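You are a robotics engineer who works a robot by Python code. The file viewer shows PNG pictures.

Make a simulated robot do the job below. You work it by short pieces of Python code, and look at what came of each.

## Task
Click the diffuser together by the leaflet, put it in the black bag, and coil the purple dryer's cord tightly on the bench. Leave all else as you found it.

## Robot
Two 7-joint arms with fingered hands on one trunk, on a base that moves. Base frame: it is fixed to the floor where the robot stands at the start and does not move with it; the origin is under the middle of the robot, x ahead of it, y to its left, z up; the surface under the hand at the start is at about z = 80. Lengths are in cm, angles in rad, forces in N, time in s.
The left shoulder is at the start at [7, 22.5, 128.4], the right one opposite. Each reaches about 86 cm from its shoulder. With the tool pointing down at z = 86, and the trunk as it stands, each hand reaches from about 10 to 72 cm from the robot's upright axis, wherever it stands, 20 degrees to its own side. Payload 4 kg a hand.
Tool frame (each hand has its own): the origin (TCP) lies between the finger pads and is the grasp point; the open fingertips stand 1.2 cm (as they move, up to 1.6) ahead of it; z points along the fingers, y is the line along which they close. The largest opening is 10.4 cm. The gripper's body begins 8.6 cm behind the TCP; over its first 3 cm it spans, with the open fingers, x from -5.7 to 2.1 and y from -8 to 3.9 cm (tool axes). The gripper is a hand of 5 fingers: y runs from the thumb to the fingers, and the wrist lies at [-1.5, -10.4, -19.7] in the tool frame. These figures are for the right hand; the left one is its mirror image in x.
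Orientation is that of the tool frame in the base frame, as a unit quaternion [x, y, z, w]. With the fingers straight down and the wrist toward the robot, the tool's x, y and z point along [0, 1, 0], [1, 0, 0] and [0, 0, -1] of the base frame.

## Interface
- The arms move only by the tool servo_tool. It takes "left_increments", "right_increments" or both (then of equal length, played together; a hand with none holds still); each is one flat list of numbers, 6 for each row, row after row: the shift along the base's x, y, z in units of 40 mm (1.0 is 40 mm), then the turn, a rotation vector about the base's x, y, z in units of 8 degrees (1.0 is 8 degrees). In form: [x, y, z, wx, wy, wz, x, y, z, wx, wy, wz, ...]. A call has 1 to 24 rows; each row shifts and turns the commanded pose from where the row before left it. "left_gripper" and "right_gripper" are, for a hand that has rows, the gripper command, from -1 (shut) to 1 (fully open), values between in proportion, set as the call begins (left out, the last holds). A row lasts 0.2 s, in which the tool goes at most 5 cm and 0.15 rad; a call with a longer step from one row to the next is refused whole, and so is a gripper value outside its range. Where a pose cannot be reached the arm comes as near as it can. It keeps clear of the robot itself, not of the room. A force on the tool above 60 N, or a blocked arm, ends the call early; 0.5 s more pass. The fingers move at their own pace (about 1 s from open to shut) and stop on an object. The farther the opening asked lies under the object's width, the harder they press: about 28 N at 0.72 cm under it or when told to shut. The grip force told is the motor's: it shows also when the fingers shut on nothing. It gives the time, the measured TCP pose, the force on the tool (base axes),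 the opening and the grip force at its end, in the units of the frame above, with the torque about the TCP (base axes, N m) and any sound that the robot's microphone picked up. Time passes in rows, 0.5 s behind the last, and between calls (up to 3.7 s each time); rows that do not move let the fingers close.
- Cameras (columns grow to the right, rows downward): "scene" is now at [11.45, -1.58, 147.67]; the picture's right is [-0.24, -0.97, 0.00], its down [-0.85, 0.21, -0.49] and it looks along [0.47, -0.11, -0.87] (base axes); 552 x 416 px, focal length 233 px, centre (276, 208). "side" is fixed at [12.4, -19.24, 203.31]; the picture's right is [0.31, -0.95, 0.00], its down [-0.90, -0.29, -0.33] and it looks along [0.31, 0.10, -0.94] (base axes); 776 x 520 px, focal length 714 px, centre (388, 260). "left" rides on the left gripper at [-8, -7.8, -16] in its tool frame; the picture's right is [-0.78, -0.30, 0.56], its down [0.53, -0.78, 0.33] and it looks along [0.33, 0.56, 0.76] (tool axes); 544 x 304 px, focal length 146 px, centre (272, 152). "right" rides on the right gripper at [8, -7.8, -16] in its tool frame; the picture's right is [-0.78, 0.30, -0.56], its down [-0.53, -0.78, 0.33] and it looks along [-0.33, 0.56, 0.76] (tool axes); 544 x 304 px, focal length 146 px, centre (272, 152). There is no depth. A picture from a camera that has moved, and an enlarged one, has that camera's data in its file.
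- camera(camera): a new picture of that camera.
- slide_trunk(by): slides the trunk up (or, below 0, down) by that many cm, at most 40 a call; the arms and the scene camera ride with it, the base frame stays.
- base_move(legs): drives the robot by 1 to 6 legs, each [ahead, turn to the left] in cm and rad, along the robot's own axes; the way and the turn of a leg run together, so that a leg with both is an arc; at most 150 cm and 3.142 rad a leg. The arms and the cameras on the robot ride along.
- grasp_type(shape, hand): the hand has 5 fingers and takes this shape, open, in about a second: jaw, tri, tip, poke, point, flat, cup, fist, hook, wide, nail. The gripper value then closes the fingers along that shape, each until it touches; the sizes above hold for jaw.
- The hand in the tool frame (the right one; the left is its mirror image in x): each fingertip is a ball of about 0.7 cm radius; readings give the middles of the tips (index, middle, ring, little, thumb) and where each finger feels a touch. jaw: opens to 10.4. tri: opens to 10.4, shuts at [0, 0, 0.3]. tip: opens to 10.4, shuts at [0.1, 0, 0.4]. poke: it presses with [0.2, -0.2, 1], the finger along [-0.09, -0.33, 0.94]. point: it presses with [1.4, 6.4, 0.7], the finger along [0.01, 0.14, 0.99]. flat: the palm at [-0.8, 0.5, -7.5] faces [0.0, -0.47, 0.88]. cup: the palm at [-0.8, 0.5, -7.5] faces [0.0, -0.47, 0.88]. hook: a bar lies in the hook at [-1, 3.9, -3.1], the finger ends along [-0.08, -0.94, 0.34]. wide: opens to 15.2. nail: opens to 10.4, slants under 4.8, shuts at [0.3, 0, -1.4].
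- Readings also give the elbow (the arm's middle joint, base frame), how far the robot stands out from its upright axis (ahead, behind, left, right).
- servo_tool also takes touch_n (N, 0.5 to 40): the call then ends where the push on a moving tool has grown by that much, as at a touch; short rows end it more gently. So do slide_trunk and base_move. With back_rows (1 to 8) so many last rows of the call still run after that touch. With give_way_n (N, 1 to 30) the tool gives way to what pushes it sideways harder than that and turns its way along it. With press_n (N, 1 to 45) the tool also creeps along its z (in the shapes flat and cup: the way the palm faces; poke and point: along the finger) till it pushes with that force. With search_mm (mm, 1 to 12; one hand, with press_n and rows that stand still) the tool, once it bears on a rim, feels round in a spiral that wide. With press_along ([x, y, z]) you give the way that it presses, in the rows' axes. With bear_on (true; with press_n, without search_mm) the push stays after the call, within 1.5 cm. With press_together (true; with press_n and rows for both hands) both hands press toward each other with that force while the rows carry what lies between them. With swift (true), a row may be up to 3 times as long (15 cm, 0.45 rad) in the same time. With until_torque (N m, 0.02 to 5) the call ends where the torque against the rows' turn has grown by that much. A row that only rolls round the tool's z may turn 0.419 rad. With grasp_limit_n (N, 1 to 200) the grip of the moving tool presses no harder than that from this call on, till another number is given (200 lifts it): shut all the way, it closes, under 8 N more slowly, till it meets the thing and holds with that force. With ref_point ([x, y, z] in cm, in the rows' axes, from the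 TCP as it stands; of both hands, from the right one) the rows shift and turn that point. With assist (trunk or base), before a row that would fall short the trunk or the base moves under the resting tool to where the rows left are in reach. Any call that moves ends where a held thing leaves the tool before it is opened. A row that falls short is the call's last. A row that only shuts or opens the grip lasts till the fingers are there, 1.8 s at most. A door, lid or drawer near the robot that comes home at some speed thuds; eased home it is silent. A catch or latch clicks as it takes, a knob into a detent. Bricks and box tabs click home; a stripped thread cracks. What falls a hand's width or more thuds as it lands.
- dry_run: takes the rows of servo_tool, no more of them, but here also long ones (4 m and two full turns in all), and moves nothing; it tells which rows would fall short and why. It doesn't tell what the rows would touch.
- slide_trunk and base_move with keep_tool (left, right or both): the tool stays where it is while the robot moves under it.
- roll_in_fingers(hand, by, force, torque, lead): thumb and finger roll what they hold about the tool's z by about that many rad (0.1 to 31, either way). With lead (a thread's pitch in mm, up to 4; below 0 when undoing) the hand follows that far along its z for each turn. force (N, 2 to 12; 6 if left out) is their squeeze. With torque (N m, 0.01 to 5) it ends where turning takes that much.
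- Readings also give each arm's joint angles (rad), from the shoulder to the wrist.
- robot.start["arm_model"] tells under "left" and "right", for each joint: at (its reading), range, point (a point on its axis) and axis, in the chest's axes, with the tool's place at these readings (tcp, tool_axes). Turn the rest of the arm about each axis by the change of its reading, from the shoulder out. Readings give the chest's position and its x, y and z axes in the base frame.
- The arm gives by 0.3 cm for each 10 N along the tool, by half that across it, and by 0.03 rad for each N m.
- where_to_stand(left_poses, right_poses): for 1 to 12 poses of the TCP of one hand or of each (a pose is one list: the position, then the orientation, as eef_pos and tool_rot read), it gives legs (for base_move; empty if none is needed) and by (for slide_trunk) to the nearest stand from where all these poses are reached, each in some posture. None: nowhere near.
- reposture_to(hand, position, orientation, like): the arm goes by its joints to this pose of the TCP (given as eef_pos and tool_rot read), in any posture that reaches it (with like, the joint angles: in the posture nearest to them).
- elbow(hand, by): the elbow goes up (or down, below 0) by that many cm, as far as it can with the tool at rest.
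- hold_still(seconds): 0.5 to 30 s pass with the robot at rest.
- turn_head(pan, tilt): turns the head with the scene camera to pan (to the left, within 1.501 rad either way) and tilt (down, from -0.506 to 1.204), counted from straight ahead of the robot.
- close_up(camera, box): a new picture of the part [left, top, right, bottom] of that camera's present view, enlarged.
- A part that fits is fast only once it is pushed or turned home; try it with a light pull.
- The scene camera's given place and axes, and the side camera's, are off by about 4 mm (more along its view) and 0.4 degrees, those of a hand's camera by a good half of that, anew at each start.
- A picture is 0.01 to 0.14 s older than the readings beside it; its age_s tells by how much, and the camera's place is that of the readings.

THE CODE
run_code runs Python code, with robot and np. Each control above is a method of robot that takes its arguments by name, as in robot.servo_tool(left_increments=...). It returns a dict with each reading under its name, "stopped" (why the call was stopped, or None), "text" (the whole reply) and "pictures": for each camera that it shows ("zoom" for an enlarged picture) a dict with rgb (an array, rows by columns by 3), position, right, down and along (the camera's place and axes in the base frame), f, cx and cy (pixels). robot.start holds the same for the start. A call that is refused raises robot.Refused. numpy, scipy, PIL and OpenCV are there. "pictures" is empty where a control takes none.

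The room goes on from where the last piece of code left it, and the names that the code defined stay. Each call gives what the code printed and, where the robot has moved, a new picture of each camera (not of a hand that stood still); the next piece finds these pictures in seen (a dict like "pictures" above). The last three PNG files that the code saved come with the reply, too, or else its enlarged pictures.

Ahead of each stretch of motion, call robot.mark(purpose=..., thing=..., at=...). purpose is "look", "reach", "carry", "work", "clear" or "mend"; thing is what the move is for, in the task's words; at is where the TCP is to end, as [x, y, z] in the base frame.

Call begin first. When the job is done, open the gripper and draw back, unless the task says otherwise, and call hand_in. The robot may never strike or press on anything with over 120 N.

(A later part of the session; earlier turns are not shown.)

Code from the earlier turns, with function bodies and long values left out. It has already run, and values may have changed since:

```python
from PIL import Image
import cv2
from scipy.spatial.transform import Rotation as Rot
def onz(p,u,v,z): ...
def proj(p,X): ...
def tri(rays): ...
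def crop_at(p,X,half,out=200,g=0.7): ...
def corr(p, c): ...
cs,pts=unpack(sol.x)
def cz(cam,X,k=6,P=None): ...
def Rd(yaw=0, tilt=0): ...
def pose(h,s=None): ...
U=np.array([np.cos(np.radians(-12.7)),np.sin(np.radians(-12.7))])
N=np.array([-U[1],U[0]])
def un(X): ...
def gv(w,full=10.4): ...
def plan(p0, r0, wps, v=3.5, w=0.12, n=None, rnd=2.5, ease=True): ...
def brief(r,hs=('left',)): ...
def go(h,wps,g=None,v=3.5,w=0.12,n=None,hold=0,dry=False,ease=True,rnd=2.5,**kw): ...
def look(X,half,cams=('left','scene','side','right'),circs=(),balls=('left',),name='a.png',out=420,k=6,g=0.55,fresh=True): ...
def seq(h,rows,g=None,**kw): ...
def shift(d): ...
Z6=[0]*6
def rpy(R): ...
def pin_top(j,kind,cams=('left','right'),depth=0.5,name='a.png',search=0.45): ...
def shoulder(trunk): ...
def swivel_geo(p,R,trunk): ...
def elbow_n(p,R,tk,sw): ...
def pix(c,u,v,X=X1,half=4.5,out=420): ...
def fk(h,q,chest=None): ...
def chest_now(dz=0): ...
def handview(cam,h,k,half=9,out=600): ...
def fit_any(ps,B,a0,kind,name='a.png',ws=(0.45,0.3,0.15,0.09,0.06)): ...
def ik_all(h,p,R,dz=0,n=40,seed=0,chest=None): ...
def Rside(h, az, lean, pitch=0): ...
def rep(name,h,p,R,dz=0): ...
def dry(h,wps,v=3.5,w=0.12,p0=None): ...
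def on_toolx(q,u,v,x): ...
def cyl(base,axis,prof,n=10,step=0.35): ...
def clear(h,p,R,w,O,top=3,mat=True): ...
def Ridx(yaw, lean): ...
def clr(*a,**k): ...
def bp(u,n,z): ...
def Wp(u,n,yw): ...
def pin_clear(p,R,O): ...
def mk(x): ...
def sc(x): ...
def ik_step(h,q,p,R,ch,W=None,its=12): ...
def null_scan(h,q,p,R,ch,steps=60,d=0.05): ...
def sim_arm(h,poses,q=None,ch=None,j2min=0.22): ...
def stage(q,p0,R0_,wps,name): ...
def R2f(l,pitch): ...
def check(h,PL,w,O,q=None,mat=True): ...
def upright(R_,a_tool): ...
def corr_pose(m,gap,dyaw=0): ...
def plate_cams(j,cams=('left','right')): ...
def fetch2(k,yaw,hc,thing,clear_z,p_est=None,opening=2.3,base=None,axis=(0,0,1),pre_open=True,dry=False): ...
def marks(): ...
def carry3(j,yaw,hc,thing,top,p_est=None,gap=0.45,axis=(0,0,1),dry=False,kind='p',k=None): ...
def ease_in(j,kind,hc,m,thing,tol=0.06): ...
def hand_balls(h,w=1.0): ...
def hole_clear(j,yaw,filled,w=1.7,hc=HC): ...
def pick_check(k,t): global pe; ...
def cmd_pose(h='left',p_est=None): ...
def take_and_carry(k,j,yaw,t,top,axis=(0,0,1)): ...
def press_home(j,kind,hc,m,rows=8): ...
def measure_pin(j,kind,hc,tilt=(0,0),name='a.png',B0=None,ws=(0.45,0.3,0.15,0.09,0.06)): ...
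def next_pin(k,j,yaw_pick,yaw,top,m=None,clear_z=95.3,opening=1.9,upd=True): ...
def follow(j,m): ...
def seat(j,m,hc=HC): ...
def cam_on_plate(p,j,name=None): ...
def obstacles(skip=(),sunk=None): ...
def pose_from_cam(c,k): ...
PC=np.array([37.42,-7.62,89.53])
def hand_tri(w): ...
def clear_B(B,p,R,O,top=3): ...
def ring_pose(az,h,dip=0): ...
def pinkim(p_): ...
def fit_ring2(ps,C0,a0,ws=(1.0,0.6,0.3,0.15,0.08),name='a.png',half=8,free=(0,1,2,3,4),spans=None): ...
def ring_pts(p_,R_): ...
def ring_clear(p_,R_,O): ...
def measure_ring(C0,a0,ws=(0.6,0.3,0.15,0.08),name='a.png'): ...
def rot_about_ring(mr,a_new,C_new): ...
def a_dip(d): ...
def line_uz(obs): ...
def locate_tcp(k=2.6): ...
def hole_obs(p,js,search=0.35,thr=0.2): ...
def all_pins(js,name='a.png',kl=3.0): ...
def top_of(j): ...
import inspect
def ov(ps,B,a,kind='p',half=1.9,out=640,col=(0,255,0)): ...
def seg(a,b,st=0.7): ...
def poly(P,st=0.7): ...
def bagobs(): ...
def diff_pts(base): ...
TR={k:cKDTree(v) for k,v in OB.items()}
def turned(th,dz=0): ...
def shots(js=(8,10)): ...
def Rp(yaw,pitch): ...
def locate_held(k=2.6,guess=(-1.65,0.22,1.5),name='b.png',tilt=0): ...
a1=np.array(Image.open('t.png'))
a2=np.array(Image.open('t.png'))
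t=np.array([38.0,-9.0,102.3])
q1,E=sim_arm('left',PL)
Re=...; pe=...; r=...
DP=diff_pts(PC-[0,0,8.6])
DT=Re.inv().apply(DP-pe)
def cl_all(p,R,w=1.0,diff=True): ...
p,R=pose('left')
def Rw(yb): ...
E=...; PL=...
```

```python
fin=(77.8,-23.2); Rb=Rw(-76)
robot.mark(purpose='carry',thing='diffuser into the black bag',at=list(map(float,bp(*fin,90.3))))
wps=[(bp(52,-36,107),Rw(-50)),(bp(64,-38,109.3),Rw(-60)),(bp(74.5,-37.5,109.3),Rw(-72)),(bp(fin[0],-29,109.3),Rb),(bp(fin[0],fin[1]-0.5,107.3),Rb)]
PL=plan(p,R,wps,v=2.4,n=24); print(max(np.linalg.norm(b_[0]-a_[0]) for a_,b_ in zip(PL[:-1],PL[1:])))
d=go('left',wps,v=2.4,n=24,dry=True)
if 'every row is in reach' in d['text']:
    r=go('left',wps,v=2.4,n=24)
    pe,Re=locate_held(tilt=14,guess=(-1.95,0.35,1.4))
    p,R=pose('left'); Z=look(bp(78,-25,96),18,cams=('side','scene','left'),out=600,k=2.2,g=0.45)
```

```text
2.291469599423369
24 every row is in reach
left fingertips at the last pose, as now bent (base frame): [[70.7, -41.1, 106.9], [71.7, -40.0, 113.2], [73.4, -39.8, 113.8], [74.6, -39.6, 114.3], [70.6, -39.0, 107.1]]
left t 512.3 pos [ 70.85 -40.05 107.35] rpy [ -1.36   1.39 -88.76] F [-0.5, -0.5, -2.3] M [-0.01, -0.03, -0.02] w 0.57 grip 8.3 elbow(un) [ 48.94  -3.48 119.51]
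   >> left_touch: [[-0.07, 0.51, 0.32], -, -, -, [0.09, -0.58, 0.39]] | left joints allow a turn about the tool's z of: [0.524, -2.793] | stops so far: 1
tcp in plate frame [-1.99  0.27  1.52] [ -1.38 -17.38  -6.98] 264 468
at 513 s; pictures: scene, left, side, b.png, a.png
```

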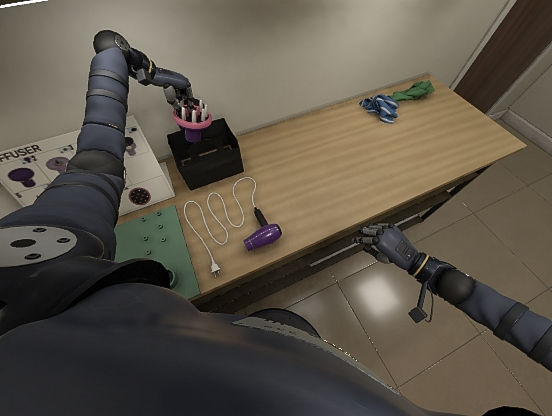

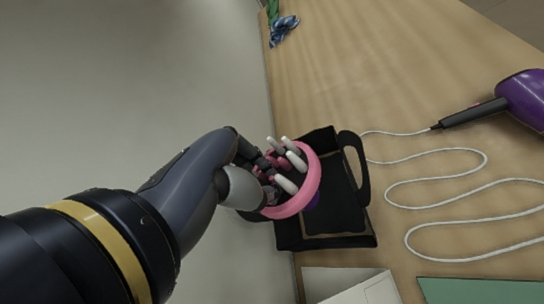

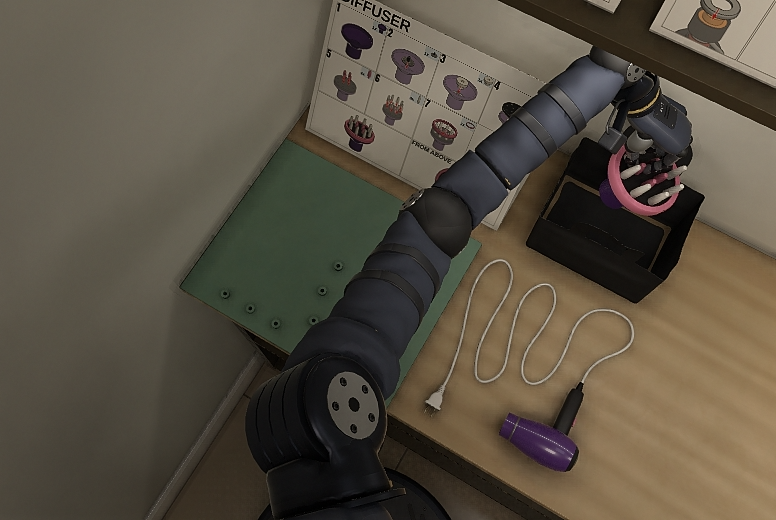

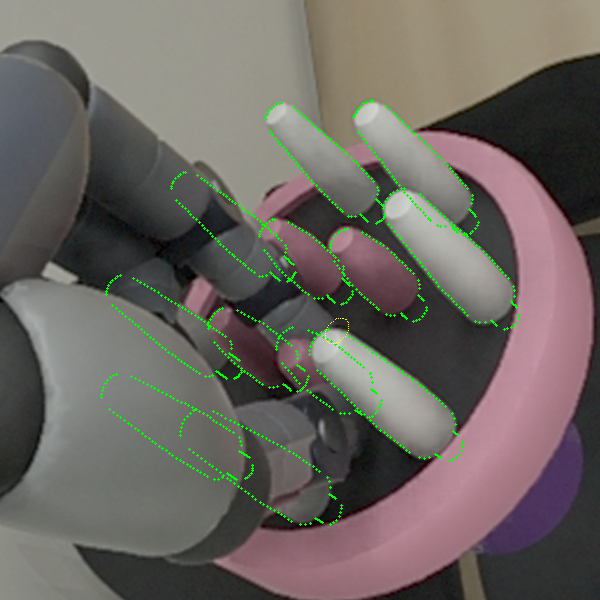

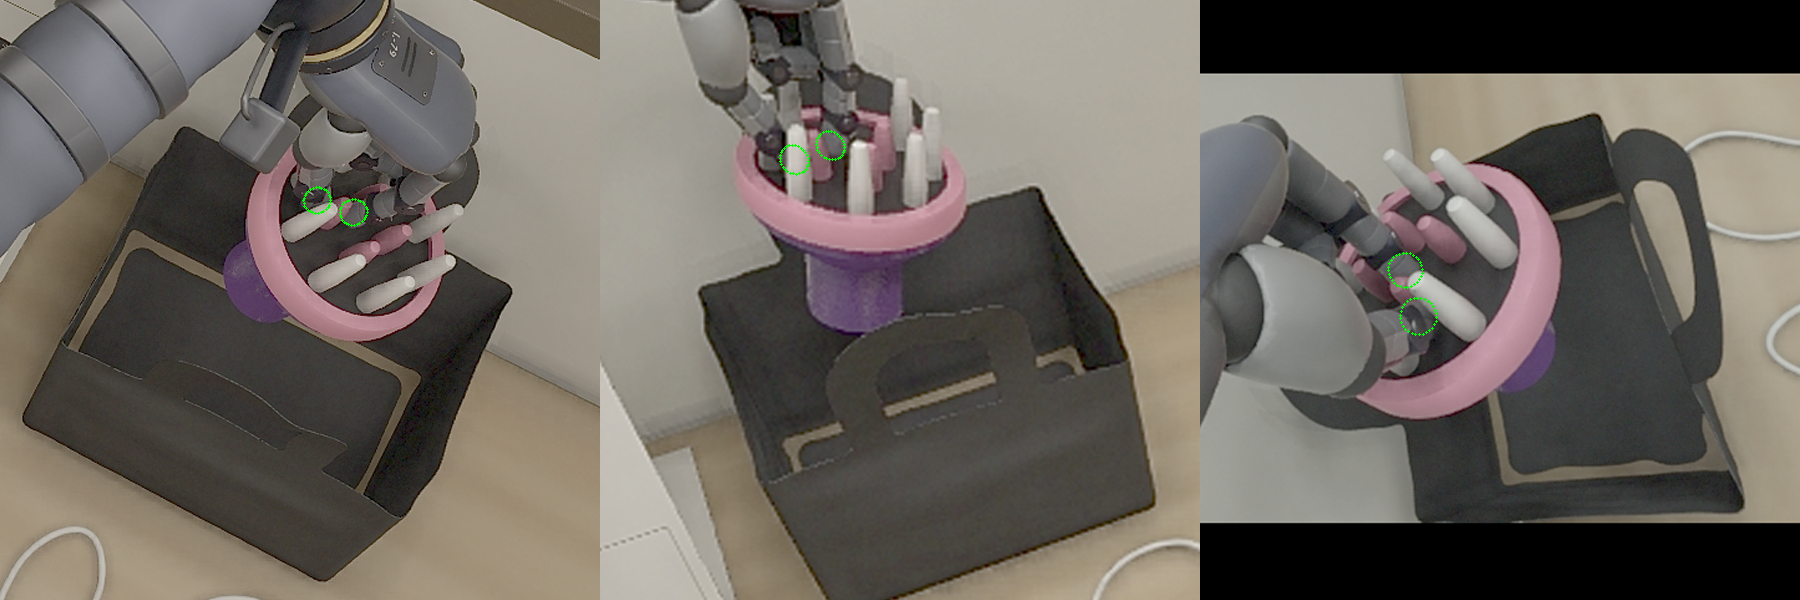

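```python
DT=Re.inv().apply(DP-pe); p,R=pose('left')
low=R.apply(DT)[:,2].min(); print(low, cl_all(bp(*fin,91.5),R))
r=go('left',[(bp(*fin,103),R),(bp(*fin,80.3-low+1.3),R)],v=1.9)
print('mean?',r['left_wrist_force'])
r=seq('left',[shift([0,0,-0.3])]*5+[Z6]*3,touch_n=1.2)
pe,Re=locate_held(tilt=17,guess=(-1.95,0.3,1.5))
p,R=pose('left'); print('lowest',(p+R.apply(Re.inv().apply(DP-pe)))[:,2].min())
```

```text
-10.966080688878995 {'bagwall': 3.4, 'Dbagwall': 2.3, 'hfront': 3.4, 'Dhfront': 4.8, 'hback': 3.7, 'Dhback': 4.5, 'leaflet': 5.1, 'Dleaflet': 10.7, 'shelf': 21.9, 'Dshelf': 43.1}
left t 515.2 pos [ 70.6  -39.88  92.59] rpy [ -1.36   1.39 -88.76] F [-0.8, 0.2, -1.4] M [0.0, 0.0, -0.03] w 0.57 grip 7.8 elbow(un) [ 47.14  -5.41 116.72]
   >> left_touch: [[-0.07, 0.64, 0.38], -, -, -, [0.07, -0.61, 0.4]] | left joints allow a turn about the tool's z of: [0.175, -2.443] | stops so far: 1
mean? [-0.8, 0.2, -1.4]
left t 517.0 pos [ 70.68 -39.72  91.34] rpy [ -1.36   1.39 -88.76] F [-0.6, -0.6, -0.5] M [0.01, -0.06, -0.02] w 0.57 grip 8.1 elbow(un) [ 47.35  -5.77 116.76]
   >> left_touch: [[-0.06, 0.58, 0.37], -, -, -, [-0.02, -0.58, 0.45]] | left joints allow a turn about the tool's z of: [0.175, -2.443] | stops so far: 1 | stopped in row 6 (left hand): the force on the tool changed by as much as was asked; the commanded pose now lies on the row's line, as far along as the tool got
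   STOPPED: stopped in row 6 (left hand): the force on the tool changed by as much as was asked; the commanded pose now lies on the row's line, as far along as the tool got
tcp in plate frame [-1.98  0.27  1.51] [ -0.33 -17.03  -7.58] 256 470
lowest 80.39440855135686
at 517 s; pictures: scene, left, side, b.png
```

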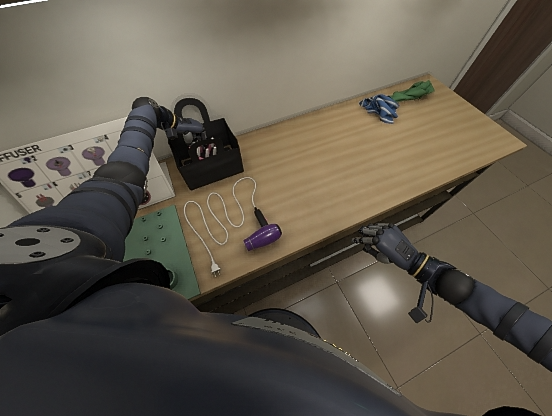

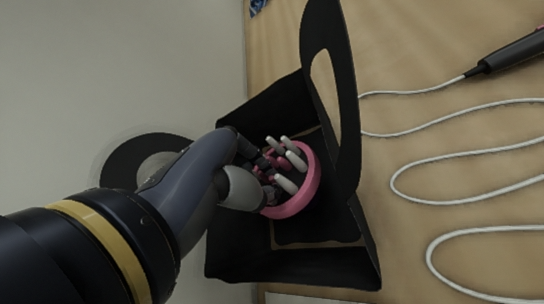

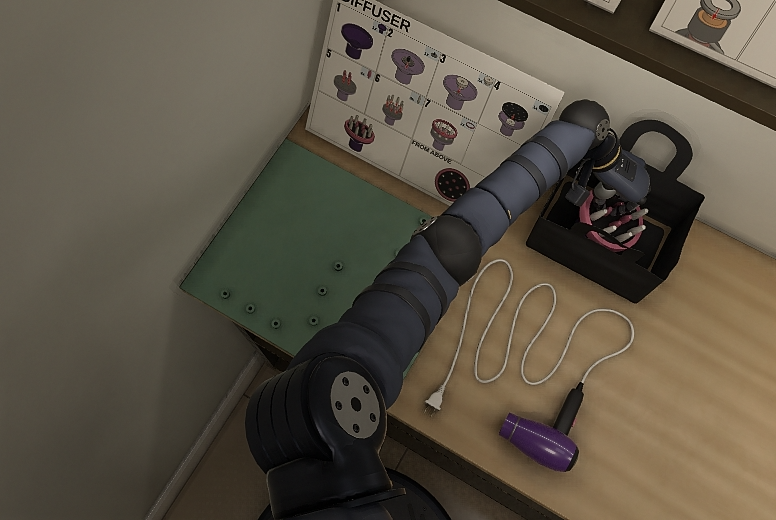

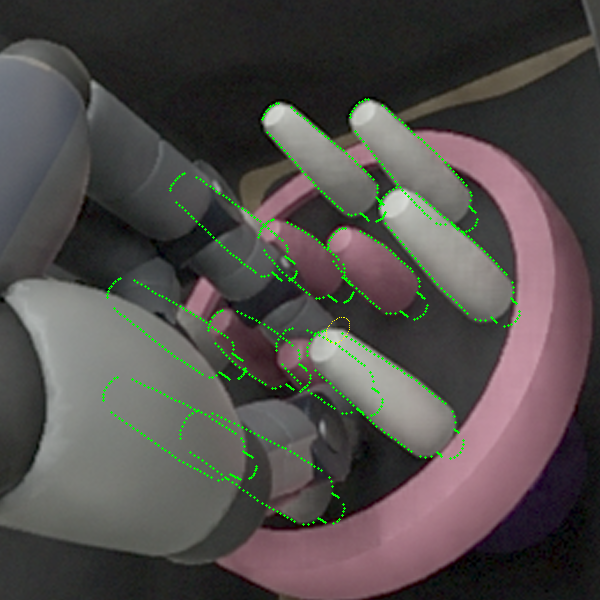

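```python
p,R=pose('left'); Rpl=R*Re.inv(); ax=Rpl.apply([0,0,1]); W=p+R.apply(Re.inv().apply(DP-pe)); 
basec=p+Rpl.apply(PC-[0,0,8.6]-pe); hdir=ax*[1,1,0]/np.linalg.norm(ax[:2]); 
dn=np.array([0,0,-1.])+ax*ax[2]; dn/=np.linalg.norm(dn); edge=basec+2.3*dn
c=np.cross(ax,[0,0,1]); th=np.arcsin(np.linalg.norm(c)); c/=np.linalg.norm(c); print(np.degrees(th),un(edge))
g0=p+R.apply([0,0,0.4]); path=[edge+Rot.from_rotvec(c*th*s).apply(g0-edge)-g0+[0,0,-0.15*min(1,s*4+0.3)] for s in (0.1,0.27,0.45,0.63,0.8,0.93,1.0)]
print(path[-1], un(p+path[-1]), cl_all(p+path[-1],R,diff=False))
D=np.diff(np.vstack([[0,0,0],path]),axis=0)
robot.mark(purpose='carry',thing='diffuser into the black bag',at=list(map(float,p+path[-1])))
r=seq('left',[shift(x) for x in D]+[Z6]*3)
pe,Re=locate_held(tilt=2,guess=(-1.8,0.25,1.45))
p,R=pose('left'); Rpl=R*Re.inv(); print('axis',np.degrees(Rpl.apply([0,0,1])[:2]),'base',un(p+Rpl.apply(PC-[0,0,8.6]-pe)))
```

```text
18.44874885963081 [ 77.82 -24.08  80.39]
[-0.25  3.28 -0.97] [ 76.72 -20.06  90.37] {'bagwall': 2.0, 'hfront': 4.8, 'hback': 4.1, 'leaflet': 3.9, 'shelf': 23.0}
left t 519.0 pos [ 70.5  -36.52  90.3 ] rpy [ -1.24   1.28 -88.52] F [-0.1, 0.2, 0.0] M [0.0, -0.02, -0.01] w 0.53 grip 7.3 elbow(un) [ 46.27  -3.52 115.48]
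   >> left_mean force: [0.2, -0.23, -0.08] | left_touch: [[-0.13, 0.49, 0.39], -, -, -, [-0.08, -0.56, 0.46]] | right_mean force: [-0.24, 0.05, 0.12] | left joints allow a turn about the tool's z of: [0.175, -2.618] | stops so far: 1
tcp in plate frame [-1.62  0.23  1.45] [-0.07  0.02 -8.54] 298 518
axis [ 1.2  -1.23] base [ 76.96 -21.55  80.22]
at 519 s; pictures: scene, left, side, b.png
```

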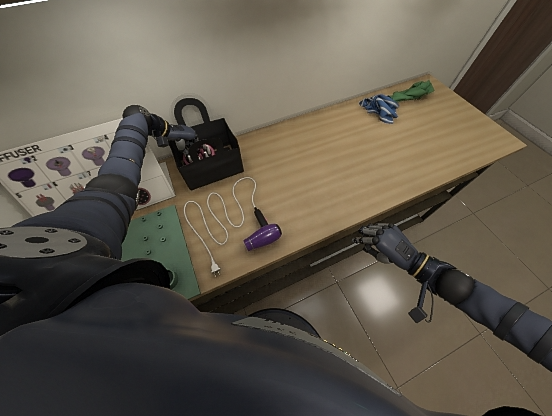

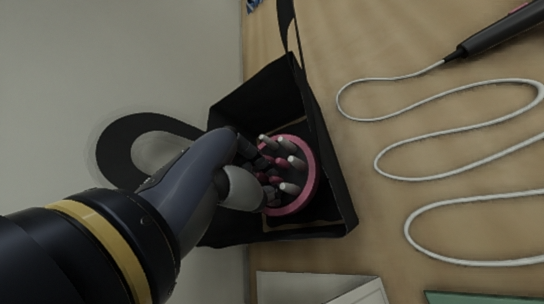

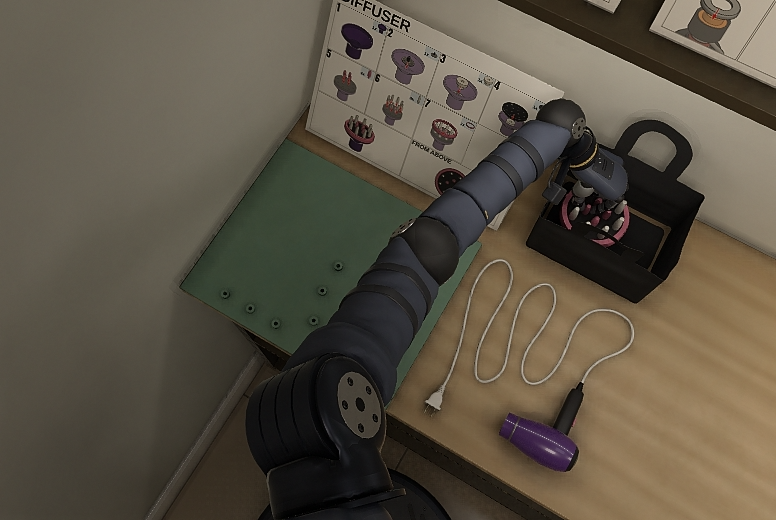

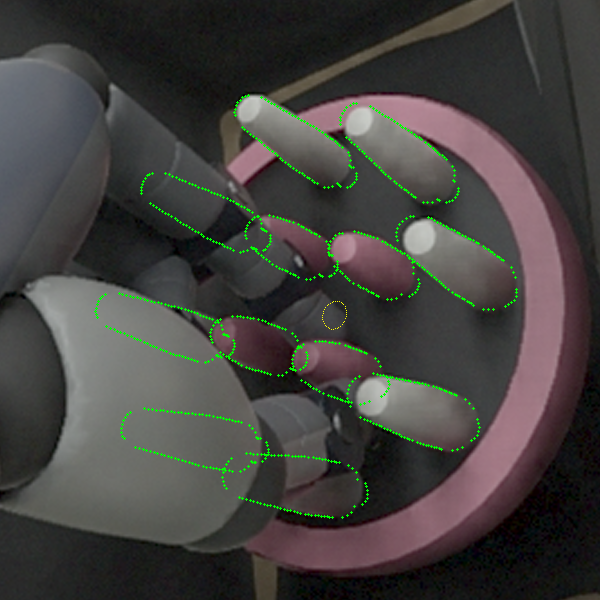

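```python
p,R=pose('left')
robot.mark(purpose='work',thing='pink pin of the diffuser',at=list(map(float,p-[0,0,0.1])))
r=seq('left',[shift([0,0.04,-0.2])]+[Z6]*4,press_n=7,press_along=[0,0,-1])
pe,Re=locate_held(tilt=0,guess=(-1.65,0.23,1.35))
p,R=pose('left'); Rpl=R*Re.inv(); print('axis',np.degrees(Rpl.apply([0,0,1])[:2]))
robot.mark(purpose='clear',thing='diffuser',at=list(map(float,p+[0,0,3])))
r=seq('left',[shift([0,0,0.25])])
r=seq('left',[Z6,shift([0,0,0.7]),shift([0,0,1.2]),shift([0,0,1.0])],g=gv(1.55))
pe,Re=locate_held(tilt=0,guess=(-1.65,0.23,4.2),name='a.png',k=3.2)
```

```text
left t 520.2 pos [ 70.45 -36.64  90.06] rpy [ -1.25   1.05 -88.64] F [-0.5, 0.8, 6.2] M [0.02, -0.04, 0.04] w 0.63 grip 8.3 elbow(un) [ 46.45  -3.82 115.67]
   >> left_mean force: [0.01, -0.12, 5.95] | left_touch: [[-0.05, 0.54, 0.45], -, -, -, [-0.02, -0.53, 0.31]] | right_mean force: [0.23, 0.45, 0.05] | left joints allow a turn about the tool's z of: [0.175, -2.618] | stops so far: 1
tcp in plate frame [-1.58  0.23  1.24] [-0.33 -0.38 -8.51] 294 490
axis [ 0.95 -1.4 ]
left t 520.7 pos [ 70.47 -36.6   90.08] rpy [ -1.25   1.28 -88.64] F [-0.7, 0.2, 5.5] M [0.0, 0.01, 0.01] w 0.63 grip 8.0 elbow(un) [ 46.09  -3.44 115.42]
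   >> left_touch: [[-0.08, 0.41, 0.34], -, -, -, [0.03, -0.52, 0.31]] | left joints allow a turn about the tool's z of: [0.175, -2.618] | stops so far: 1
left t 523.0 pos [ 70.51 -36.47  92.84] rpy [ -1.25   1.39 -88.75] F [1.1, 0.7, 0.8] M [-0.03, -0.01, -0.03] w 1.32 grip 0.0 elbow(un) [ 46.03  -2.45 115.44]
   >> left joints allow a turn about the tool's z of: [0.175, -2.618] | stops so far: 1
tcp in plate frame [-1.69  0.2   3.98] [-0.56  0.61 -8.1 ] 401 603
at 523 s; pictures: scene, left, side, b.png, a.png
```

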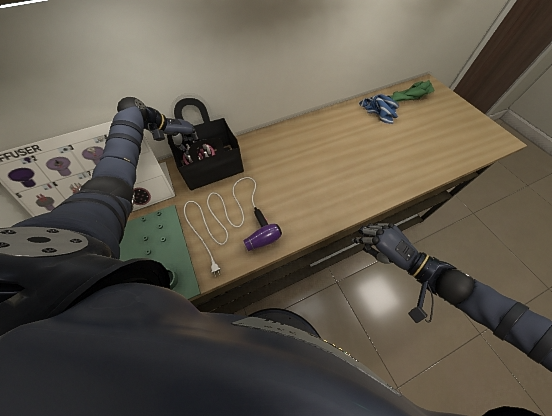

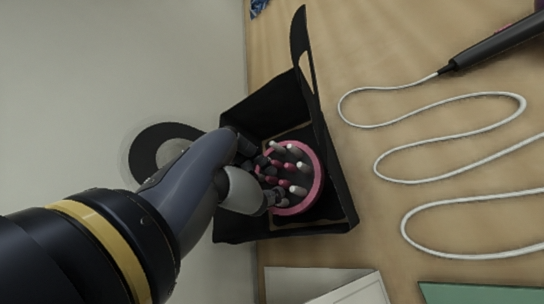

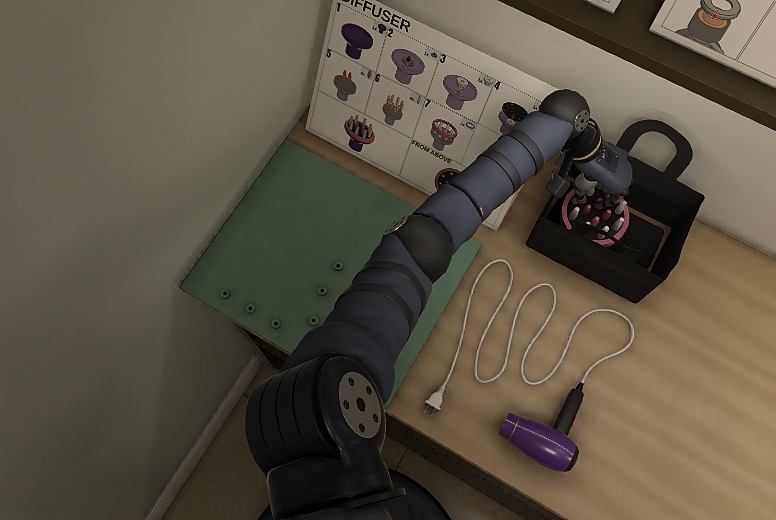

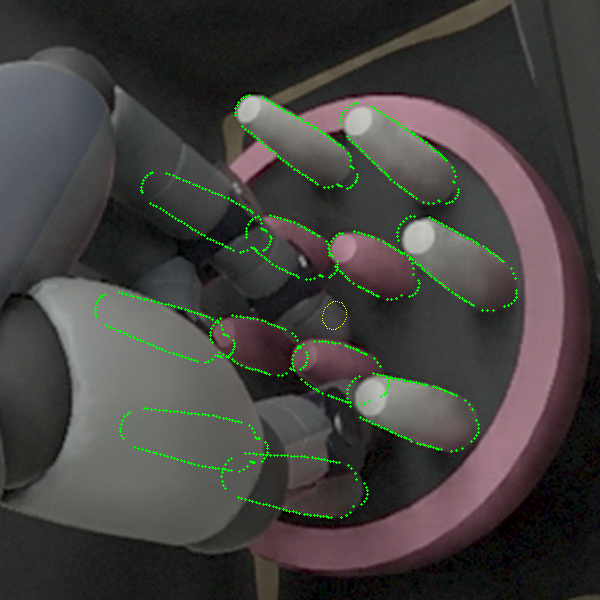

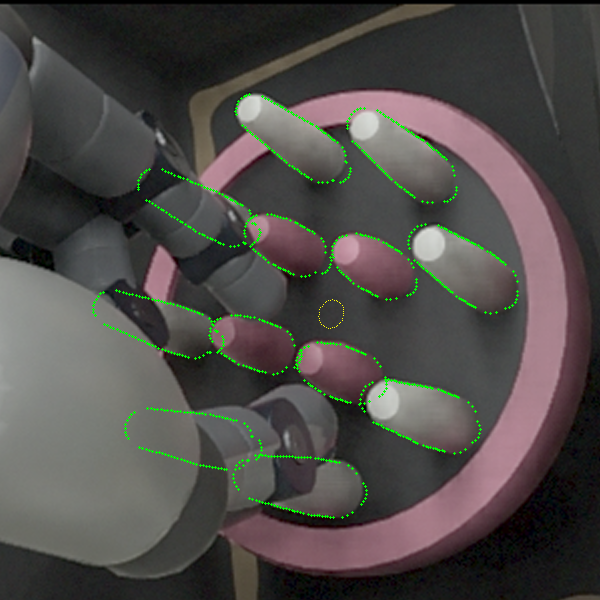

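```python
p,R=pose('left'); Rpl=R*Re.inv()
def toW(X): return p+Rpl.apply(np.array(X)-pe)
def toP(pw):
    q=dict(pw); q['position']=pe+Rpl.inv().apply(np.array(pw['position'])-p)
    for kx in('right','down','along'): q[kx]=Rpl.inv().apply(np.array(pw[kx]))
    return q
q=toP(cz('left',toW(PC+[0,0,1]),3.2)); xl,n1,n2=cam_on_plate(q,-1)
Image.fromarray(np.hstack([ov([corr(toP(cz('left',toW(pts['g%d'%j]+[0,0,1.5]),6)),xl)],pts['g%d'%j],[0,0,1],out=400) for j in (8,9,10,11)])).save('b.png')
Z=look(bp(49,-24,80.5),21,cams=('side','scene'),out=900,k=2.0,g=0.8,balls=(),name='a.png')
Z=look(bp(36.5,-13.4,81),6,cams=('side','scene','right'),out=600,k=6,g=0.8,balls=(),name='t.png')
```

```text
at 523 s; pictures: b.png, a.png, t.png
```

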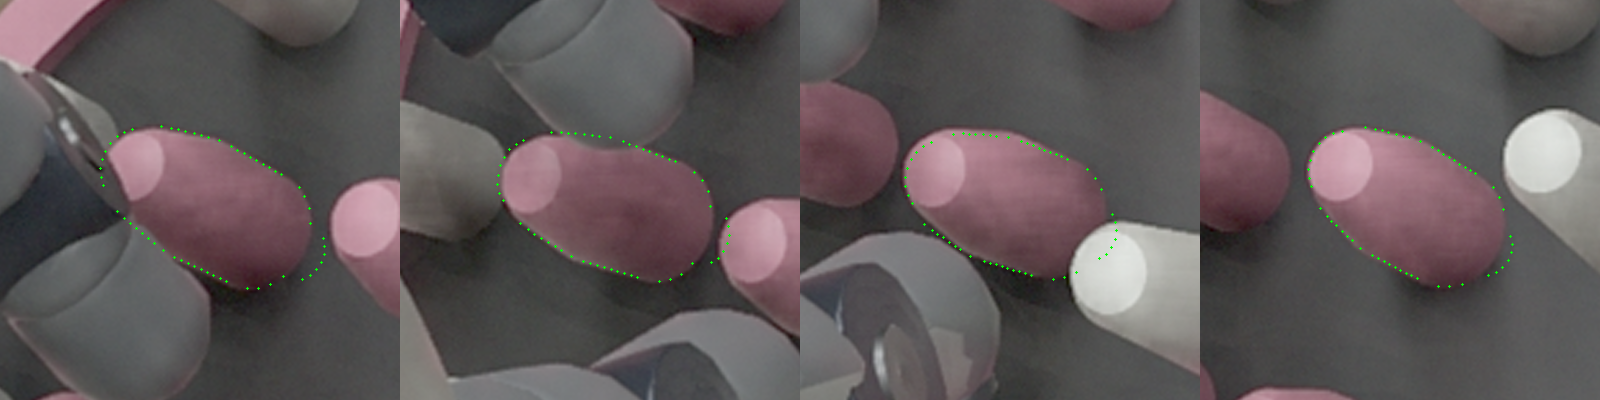

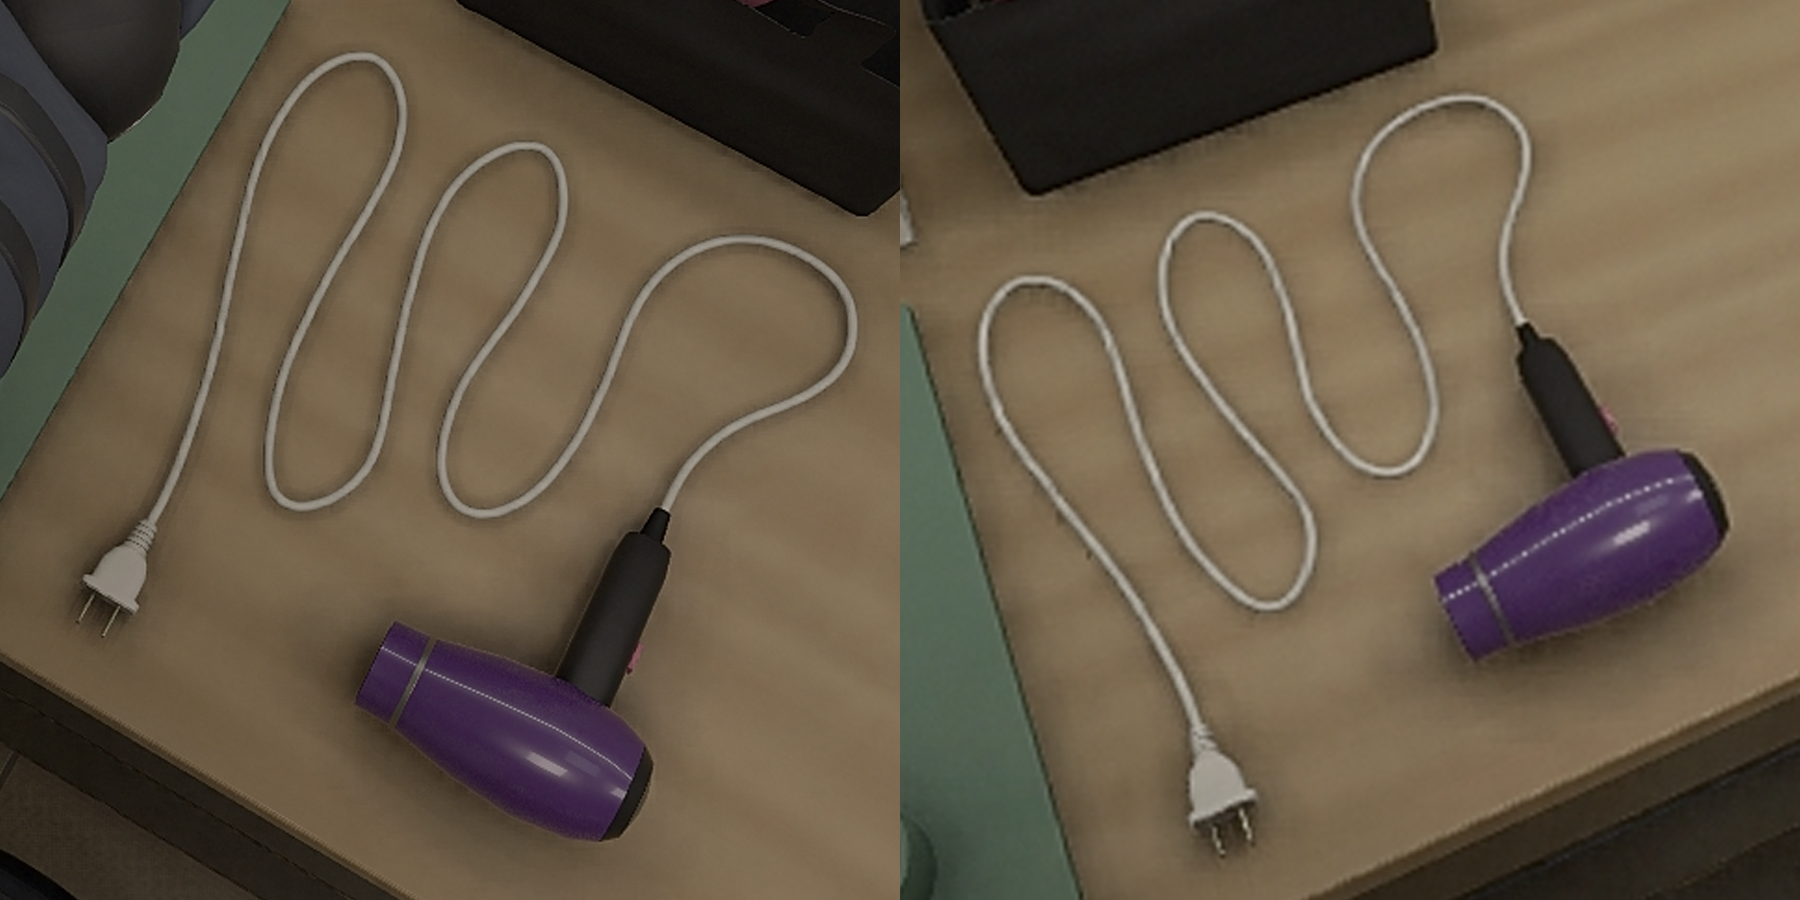

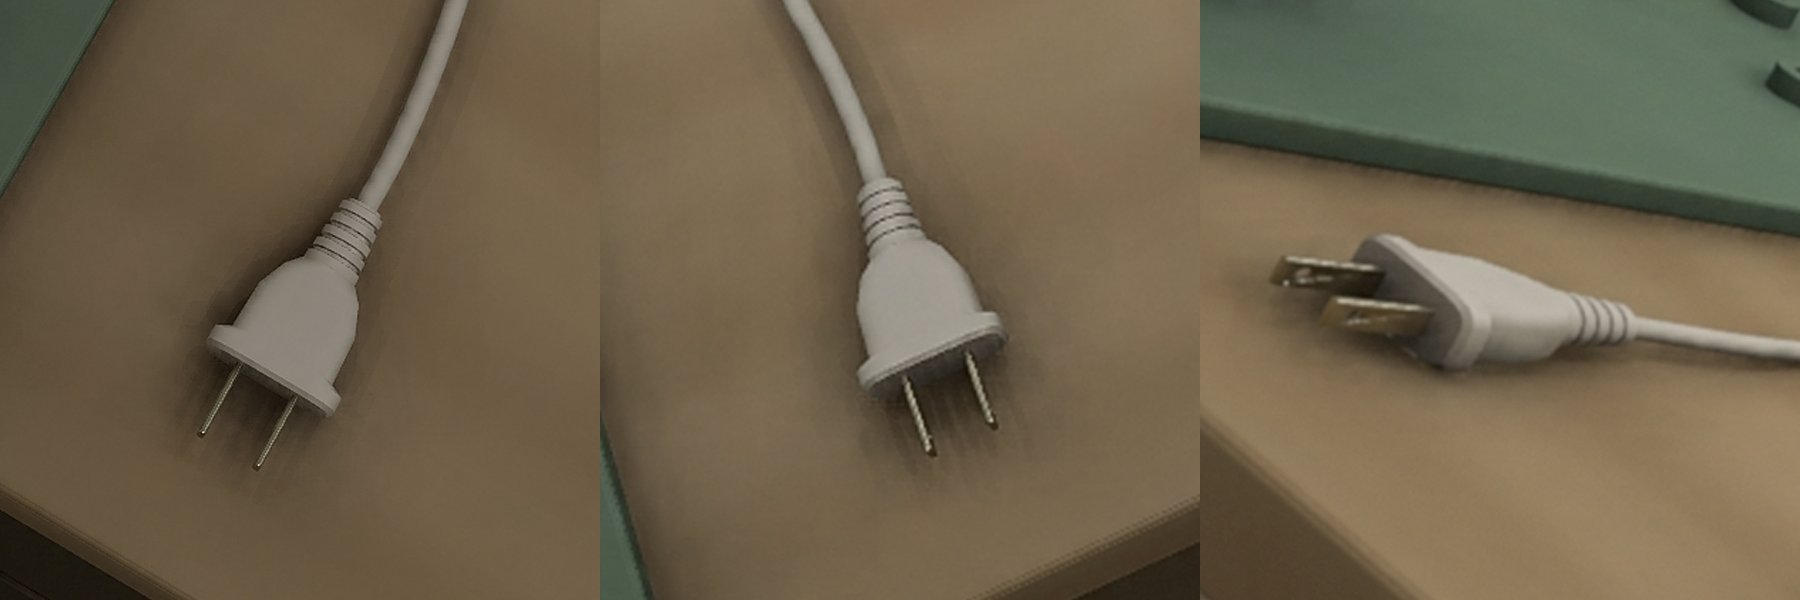

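```python
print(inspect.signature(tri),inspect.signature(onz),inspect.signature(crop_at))
X=bp(36.5,-13.4,81); Q={c:crop_at(Z[c],X,6,600,0.8) for c in Z}
feat={'prongL':dict(side=(202,434),scene=(932-600,453),right=(1275-1200,270)),
      'prongR':dict(side=(258,467),scene=(993-600,426),right=(1326-1200,311)),
      'prongLb':dict(side=(238,367),scene=(905-600,377),right=(1381-1200,280)),
      'prongRb':dict(side=(295,398),scene=(968-600,353),right=(1432-1200,318)),
      'relief':dict(side=(364,205),scene=(879-600,182),right=(1632-1200,323)),
      'neck':dict(side=(333,262),scene=(897-600,243),right=(1572-1200,318)),
      'flR':dict(side=(338,405),scene=(1003-600,328),right=(1474-1200,338)),
      'flL':dict(side=(211,335),scene=(861-600,373),right=(1385-1200,247))}
def tri3(obs):
    A=np.zeros((3,3));b=np.zeros(3)
    for p_,uv in obs:
        d=np.array(p_['along'])+np.array(p_['right'])*(uv[0]-p_['cx'])/p_['f']+np.array(p_['down'])*(uv[1]-p_['cy'])/p_['f']; d/=np.linalg.norm(d); M=np.eye(3)-np.outer(d,d); A+=M; b+=M@np.array(p_['position'])
    X=np.linalg.solve(A,b); return X,[np.round(proj(p_,X)-uv,0).ravel().tolist() for p_,uv in obs]
PF={}
for k,v in feat.items():
    PF[k],res=tri3([(Q[c],uv) for c,uv in v.items()]); print(k,un(PF[k]).round(2),res)
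```

```text
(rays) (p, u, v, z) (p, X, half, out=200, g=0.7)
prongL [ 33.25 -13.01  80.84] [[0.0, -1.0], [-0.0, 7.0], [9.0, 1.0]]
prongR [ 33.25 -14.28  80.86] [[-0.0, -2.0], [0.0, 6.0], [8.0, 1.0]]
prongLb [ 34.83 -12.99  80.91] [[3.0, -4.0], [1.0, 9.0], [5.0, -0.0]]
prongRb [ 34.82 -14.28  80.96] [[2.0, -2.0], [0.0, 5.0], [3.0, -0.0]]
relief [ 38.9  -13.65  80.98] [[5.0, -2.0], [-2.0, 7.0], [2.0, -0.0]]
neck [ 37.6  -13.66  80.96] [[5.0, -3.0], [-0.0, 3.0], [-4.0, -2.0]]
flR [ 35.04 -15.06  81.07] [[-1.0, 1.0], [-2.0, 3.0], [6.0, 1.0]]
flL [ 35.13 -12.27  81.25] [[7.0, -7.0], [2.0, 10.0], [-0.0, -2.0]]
at 523 s; pictures: none, as the robot has not moved
```

```python
from scipy import ndimage as ndi
def topview(pz,u0=28,u1=70,n0=-46,n1=-4,z=80.45,res=20):
    us=u1-(np.arange(int((u1-u0)*res))+0.5)/res; ns=n1-(np.arange(int((n1-n0)*res))+0.5)/res
    UU,NN=np.meshgrid(us,ns,indexing='ij'); X=np.stack([UU*U[0]+NN*N[0],UU*U[1]+NN*N[1],np.full_like(UU,z)],-1).reshape(-1,3)
    uv=proj(pz,X).reshape(*UU.shape,2).astype(np.float32)-0.5
    im=cv2.remap(np.asarray(pz['rgb']),uv[...,0],uv[...,1],cv2.INTER_CUBIC)
    return dict(rgb=im,u1=u1,n1=n1,res=res)
def grid(tv,st=5):
    im=np.ascontiguousarray(tv['rgb']).copy(); h,w=im.shape[:2]
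    for u in range(0,100,st):
        y=int((tv['u1']-u)*tv['res'])
        if 0<=y<h: cv2.line(im,(0,y),(12,y),(255,255,0),1); cv2.putText(im,str(u),(14,y+4),0,0.4,(255,255,0),1)
    for n in range(-80,20,st):
        x=int((tv['n1']-n)*tv['res'])
        if 0<=x<w: cv2.line(im,(x,0),(x,12),(255,255,0),1); cv2.putText(im,str(n),(x-12,26),0,0.4,(255,255,0),1)
    return im
pz=cz('side',bp(49,-24,80.5),1.9); tv=topview(pz); Image.fromarray(grid(tv)).save('a.png')
p,R=pose('left')
PLUG=(35.85,-13.65)
def RB(yb): return Rd(yb-12.71,0)
wps=[(p+[0,0,9.5],R),(bp(70,-16.5,106),RB(-80)),(bp(60,-15,103),RB(-85)),(bp(*PLUG,88),RB(-90)),(bp(*PLUG,84.2),RB(-90))]
PL=plan(p,R,wps,v=2); q2,E=sim_arm('left',PL); o={}
for a_,b_ in PL:
    for k,v in cl_all(a_,b_,w=3.4,diff=False).items(): o[k]=min(o.get(k,99),v)
print(o,E[:,3].max(),E[:,1].max(),E[:,2].min(),q2.round(2),np.degrees(np.arctan2(U[1],U[0])))
for c in (PLUG,(45,-19),(54,-26)):
    PL=plan(bp(*PLUG,84.2),RB(-90),[(bp(*c,81.5),RB(-90))],v=2); q3,E=sim_arm('left',PL,q2)
    for cyc in range(2):
        PL=[(bp(*c,81.5),RB(y)) for y in list(range(-90,91,10))]; q4,E=sim_arm('left',PL,q3)
        print(c,'fwd',E[:,3].max().round(2),'elbow',E[[0,6,12,18],:3].round(0).tolist(),q4.round(2))
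        q3,E=sim_arm('left',PL[::-1],q4); print('    back',E[:,3].max().round(2),q3.round(2))
    PL=[(bp(*c,81.5),RB(y)) for y in list(range(-90,271,10))]; q4,E=sim_arm('left',PL,q3); print('   360:',E[:,3].round(1)[18:],q4.round(2))
```

```text
{'bagwall': 2.6, 'hfront': 2.6, 'hback': 4.4, 'leaflet': 5.4, 'shelf': 8.1} 0.005104485987599381 13.536355824631675 108.18676917379602 [-0.71  0.22  0.34  2.07  0.97 -1.12 -1.15] -12.7
(35.85, -13.65) fwd 0.93 elbow [[12.0, 13.0, 109.0], [9.0, 15.0, 112.0], [13.0, 10.0, 107.0], [14.0, -1.0, 103.0]] [-0.3  -0.02 -0.07  1.87 -0.51 -2.01  2.3 ]
    back 0.93 [-0.1   1.3  -1.12  1.98 -0.4  -0.21  1.12]
(35.85, -13.65) fwd 0.93 elbow [[42.0, 16.0, 125.0], [33.0, 19.0, 118.0], [22.0, 13.0, 108.0], [14.0, -1.0, 103.0]] [-0.3  -0.02 -0.07  1.87 -0.51 -2.01  2.3 ]
    back 0.93 [-0.1   1.3  -1.12  1.98 -0.4  -0.21  1.12]
   360: [0.6 0.4 0.3 0.3 0.9 2.5 3.9 5.  5.8 6.3 6.5 6.5 5.5 0.  0.2 0.2 0.2 0.2 1.5] [ 1.14 -0.08  2.57  1.98 -0.64 -1.61  3.  ]
(45, -19) fwd 0.9 elbow [[21.0, 8.0, 105.0], [15.0, 9.0, 106.0], [20.0, 4.0, 104.0], [22.0, -7.0, 102.0]] [ 0.01  0.02 -0.02  1.59 -0.47 -2.01  2.25]
    back 0.9 [ 0.57  1.26 -1.6   1.78  0.45 -0.1   0.47]
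(45, -19) fwd 0.9 elbow [[46.0, 11.0, 125.0], [33.0, 16.0, 114.0], [23.0, 6.0, 105.0], [22.0, -7.0, 102.0]] [ 0.01  0.02 -0.02  1.59 -0.47 -2.01  2.25]
    back 0.9 [ 0.57  1.26 -1.6   1.78  0.45 -0.1   0.47]
   360: [0.8 0.5 0.4 0.4 0.4 0.4 0.4 0.4 0.4 0.5 0.1 0.2 0.2 0.1 0.1 0.5 1.8 3.7 6.1] [ 1.39  0.09  2.57  1.79 -0.89 -1.27  3.  ]
(54, -26) fwd 0.01 elbow [[29.0, 1.0, 104.0], [23.0, 1.0, 103.0], [27.0, -4.0, 103.0], [35.0, -11.0, 106.0]] [ 0.4   0.22 -0.33  1.14 -0.06 -2.    2.48]
    back 0.0 [ 1.33  0.93 -2.46  1.47  1.1   0.17  0.27]
(54, -26) fwd 0.0 elbow [[52.0, -2.0, 129.0], [39.0, 9.0, 113.0], [34.0, -1.0, 106.0], [35.0, -11.0, 106.0]] [ 0.4   0.22 -0.33  1.14 -0.06 -2.    2.48]
    back 0.0 [ 1.33  0.93 -2.46  1.47  1.1   0.17  0.27]
   360: [ 0.   0.3  0.6  0.6  0.7  0.7  0.1  0.1  0.3  0.5  0.7  0.9  1.1  1.3  1.5  2.6  4.7  7.6 11.5] [ 1.51  0.18  2.57  1.48 -1.2  -0.96  3.  ]
at 523 s; pictures: a.png
```

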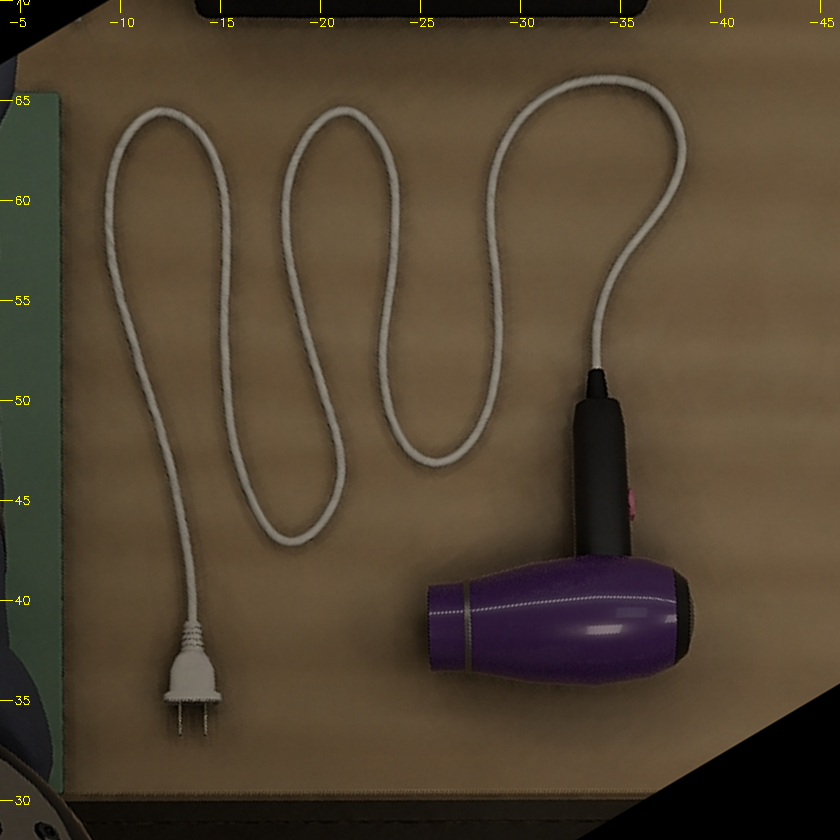

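```python
rng=np.array(robot.start['arm_model']['left']['range'])
def cyc(c,y0,dz,q,n=4):
    ch=chest_now(dz); out=[]; marg=9; el=[]
    PL=plan(bp(*PLUG,84.2),RB(-90),[(bp(*c,81.5),RB(y0))],v=2); q,E=sim_arm('left',PL,q,ch); err=E[:,3].max()
    for i in range(n):
        for ys in (range(y0,y0+181,12),range(y0+180,y0-1,-12)):
            for y in ys:
                q,E=sim_arm('left',[(bp(*c,81.5),RB(y))],q,ch); err=max(err,E[0,3]); marg=min(marg,np.minimum(q-rng[:,0],rng[:,1]-q).min()); el.append(E[0,:3])
    el=np.array(el); return round(err,2),round(marg,2),el.min(0).round(0).tolist(),el.max(0).round(0).tolist(),q.round(2).tolist()
for c in ((37.5,-14.7),(54,-26)):
    for dz in (0,8):
        for y0 in (-110,-130,-150):
            print(c,dz,y0,cyc(c,y0,dz,q2))
```

```text
(37.5, -14.7) 0 -110 (np.float64(0.0), np.float64(0.01), [10.0, 4.0, 104.0], [47.0, 20.0, 127.0], [0.78, 1.29, -1.99, 1.88, 0.09, 0.01, 0.57])
(37.5, -14.7) 0 -130 (np.float64(0.31), np.float64(0.0), [10.0, 4.0, 105.0], [51.0, 21.0, 129.0], [1.29, 1.11, -2.57, 1.82, 0.13, 0.18, 0.44])
(37.5, -14.7) 0 -150 (np.float64(4.12), np.float64(0.0), [10.0, 1.0, 106.0], [52.0, 20.0, 130.0], [1.35, 1.01, -2.57, 1.76, -0.41, 0.35, 0.79])
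(37.5, -14.7) 8 -110 (np.float64(0.0), np.float64(0.23), [12.0, 3.0, 111.0], [43.0, 16.0, 127.0], [0.25, 1.11, -1.43, 1.59, -0.76, 0.14, 1.26])
(37.5, -14.7) 8 -130 (np.float64(0.0), np.float64(0.41), [12.0, 5.0, 112.0], [46.0, 17.0, 128.0], [0.54, 1.07, -1.73, 1.52, -0.75, 0.33, 1.09])
(37.5, -14.7) 8 -150 (np.float64(0.01), np.float64(0.47), [12.0, 3.0, 113.0], [48.0, 18.0, 129.0], [0.78, 0.99, -2.0, 1.46, -0.76, 0.48, 0.95])
(54, -26) 0 -110 (np.float64(13.35), np.float64(0.0), [23.0, -10.0, 103.0], [52.0, 10.0, 130.0], [1.07, 0.99, -2.0, 1.33, 2.65, -0.42, -1.74])
(54, -26) 0 -130 (np.float64(13.36), np.float64(0.0), [23.0, -7.0, 103.0], [52.0, 11.0, 129.0], [1.1, 0.9, -2.02, 1.17, 2.62, -0.7, -1.97])
(54, -26) 0 -150 (np.float64(18.93), np.float64(0.0), [23.0, -35.0, 103.0], [49.0, 10.0, 127.0], [1.33, 0.09, 2.57, 1.02, 1.36, 1.26, 0.16])
(54, -26) 8 -110 (np.float64(0.0), np.float64(0.31), [24.0, -11.0, 111.0], [50.0, 6.0, 129.0], [1.01, 0.74, -2.25, 0.98, 0.23, 0.5, 0.83])
(54, -26) 8 -130 (np.float64(0.0), np.float64(0.02), [24.0, -11.0, 111.0], [50.0, 6.0, 130.0], [1.07, 0.57, -2.55, 0.77, 0.33, 0.79, 0.67])
(54, -26) 8 -150 (np.float64(0.07), np.float64(0.0), [24.0, -14.0, 111.0], [50.0, 6.0, 130.0], [1.01, 0.46, -2.57, 0.52, 0.15, 1.05, 0.59])
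at 523 s; pictures: none, as the robot has not moved
```

```python
robot.mark(purpose='clear',thing='black bag',at=list(map(float,pose('left')[0]+[0,0,8.3])))
r=robot.slide_trunk(by=8.3); ST=r; brief(r)
p,R=pose('left')
wps=[(p+[0,0,1.5],R),(bp(70,-16.5,106),RB(-80)),(bp(60,-15,103),RB(-85)),(bp(37.5,-13.8,88),RB(-90)),(bp(*PLUG,83.8),RB(-90))]
PL=plan(p,R,wps,v=3); q2,E=sim_arm('left',PL); o={}
for a_,b_ in PL:
    for k,v in cl_all(a_,b_,w=3.4,diff=False).items(): o[k]=min(o.get(k,99),v)
print(o,E[:,3].max(),E[:,1].max())
d=go('left',wps,v=3.2,dry=True)
if 'every row is in reach' in d['text'] and min(o.values())>1.5:
    robot.mark(purpose='reach',thing="plug of the dryer's cord",at=list(map(float,bp(*PLUG,81.5))))
    r=go('left',wps,v=3.2,g=gv(3.2))
    Z=look(bp(*PLUG,82),6,cams=('left','side','right'),out=600,k=4,g=0.8)
```

```text
left t 524.6 pos [ 70.43 -36.53 101.01] rpy [ -1.36   1.28 -88.75] F [0.0, -0.7, -0.2] M [-0.04, -0.03, 0.02] w 1.23 grip 0.0 elbow(un) [ 46.23  -2.48 123.93]
   >> stops so far: 1
{'bagwall': 7.6, 'hfront': 2.7, 'hback': 6.3, 'leaflet': 9.1, 'shelf': 8.1} 0.002575340547869542 13.040483894169714
18 every row is in reach
left fingertips at the last pose, as now bent (base frame): [[31.6, -22.6, 83.4], [32.9, -20.9, 88.6], [34.5, -21.0, 89.4], [35.6, -21.1, 90.1], [32.3, -19.5, 83.6]]
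left t 528.5 pos [ 31.86 -21.13  83.88] rpy [   0.     0.  -102.4] F [-0.4, -0.6, 0.7] M [0.0, 0.01, 0.02] w 2.76 grip 0.1 elbow(un) [ 13.43  12.07 116.83]
   >> left joints allow a turn about the tool's z of: [4.363, -0.524] | stops so far: 1
at 528 s; pictures: scene, right, left, side, a.png
```

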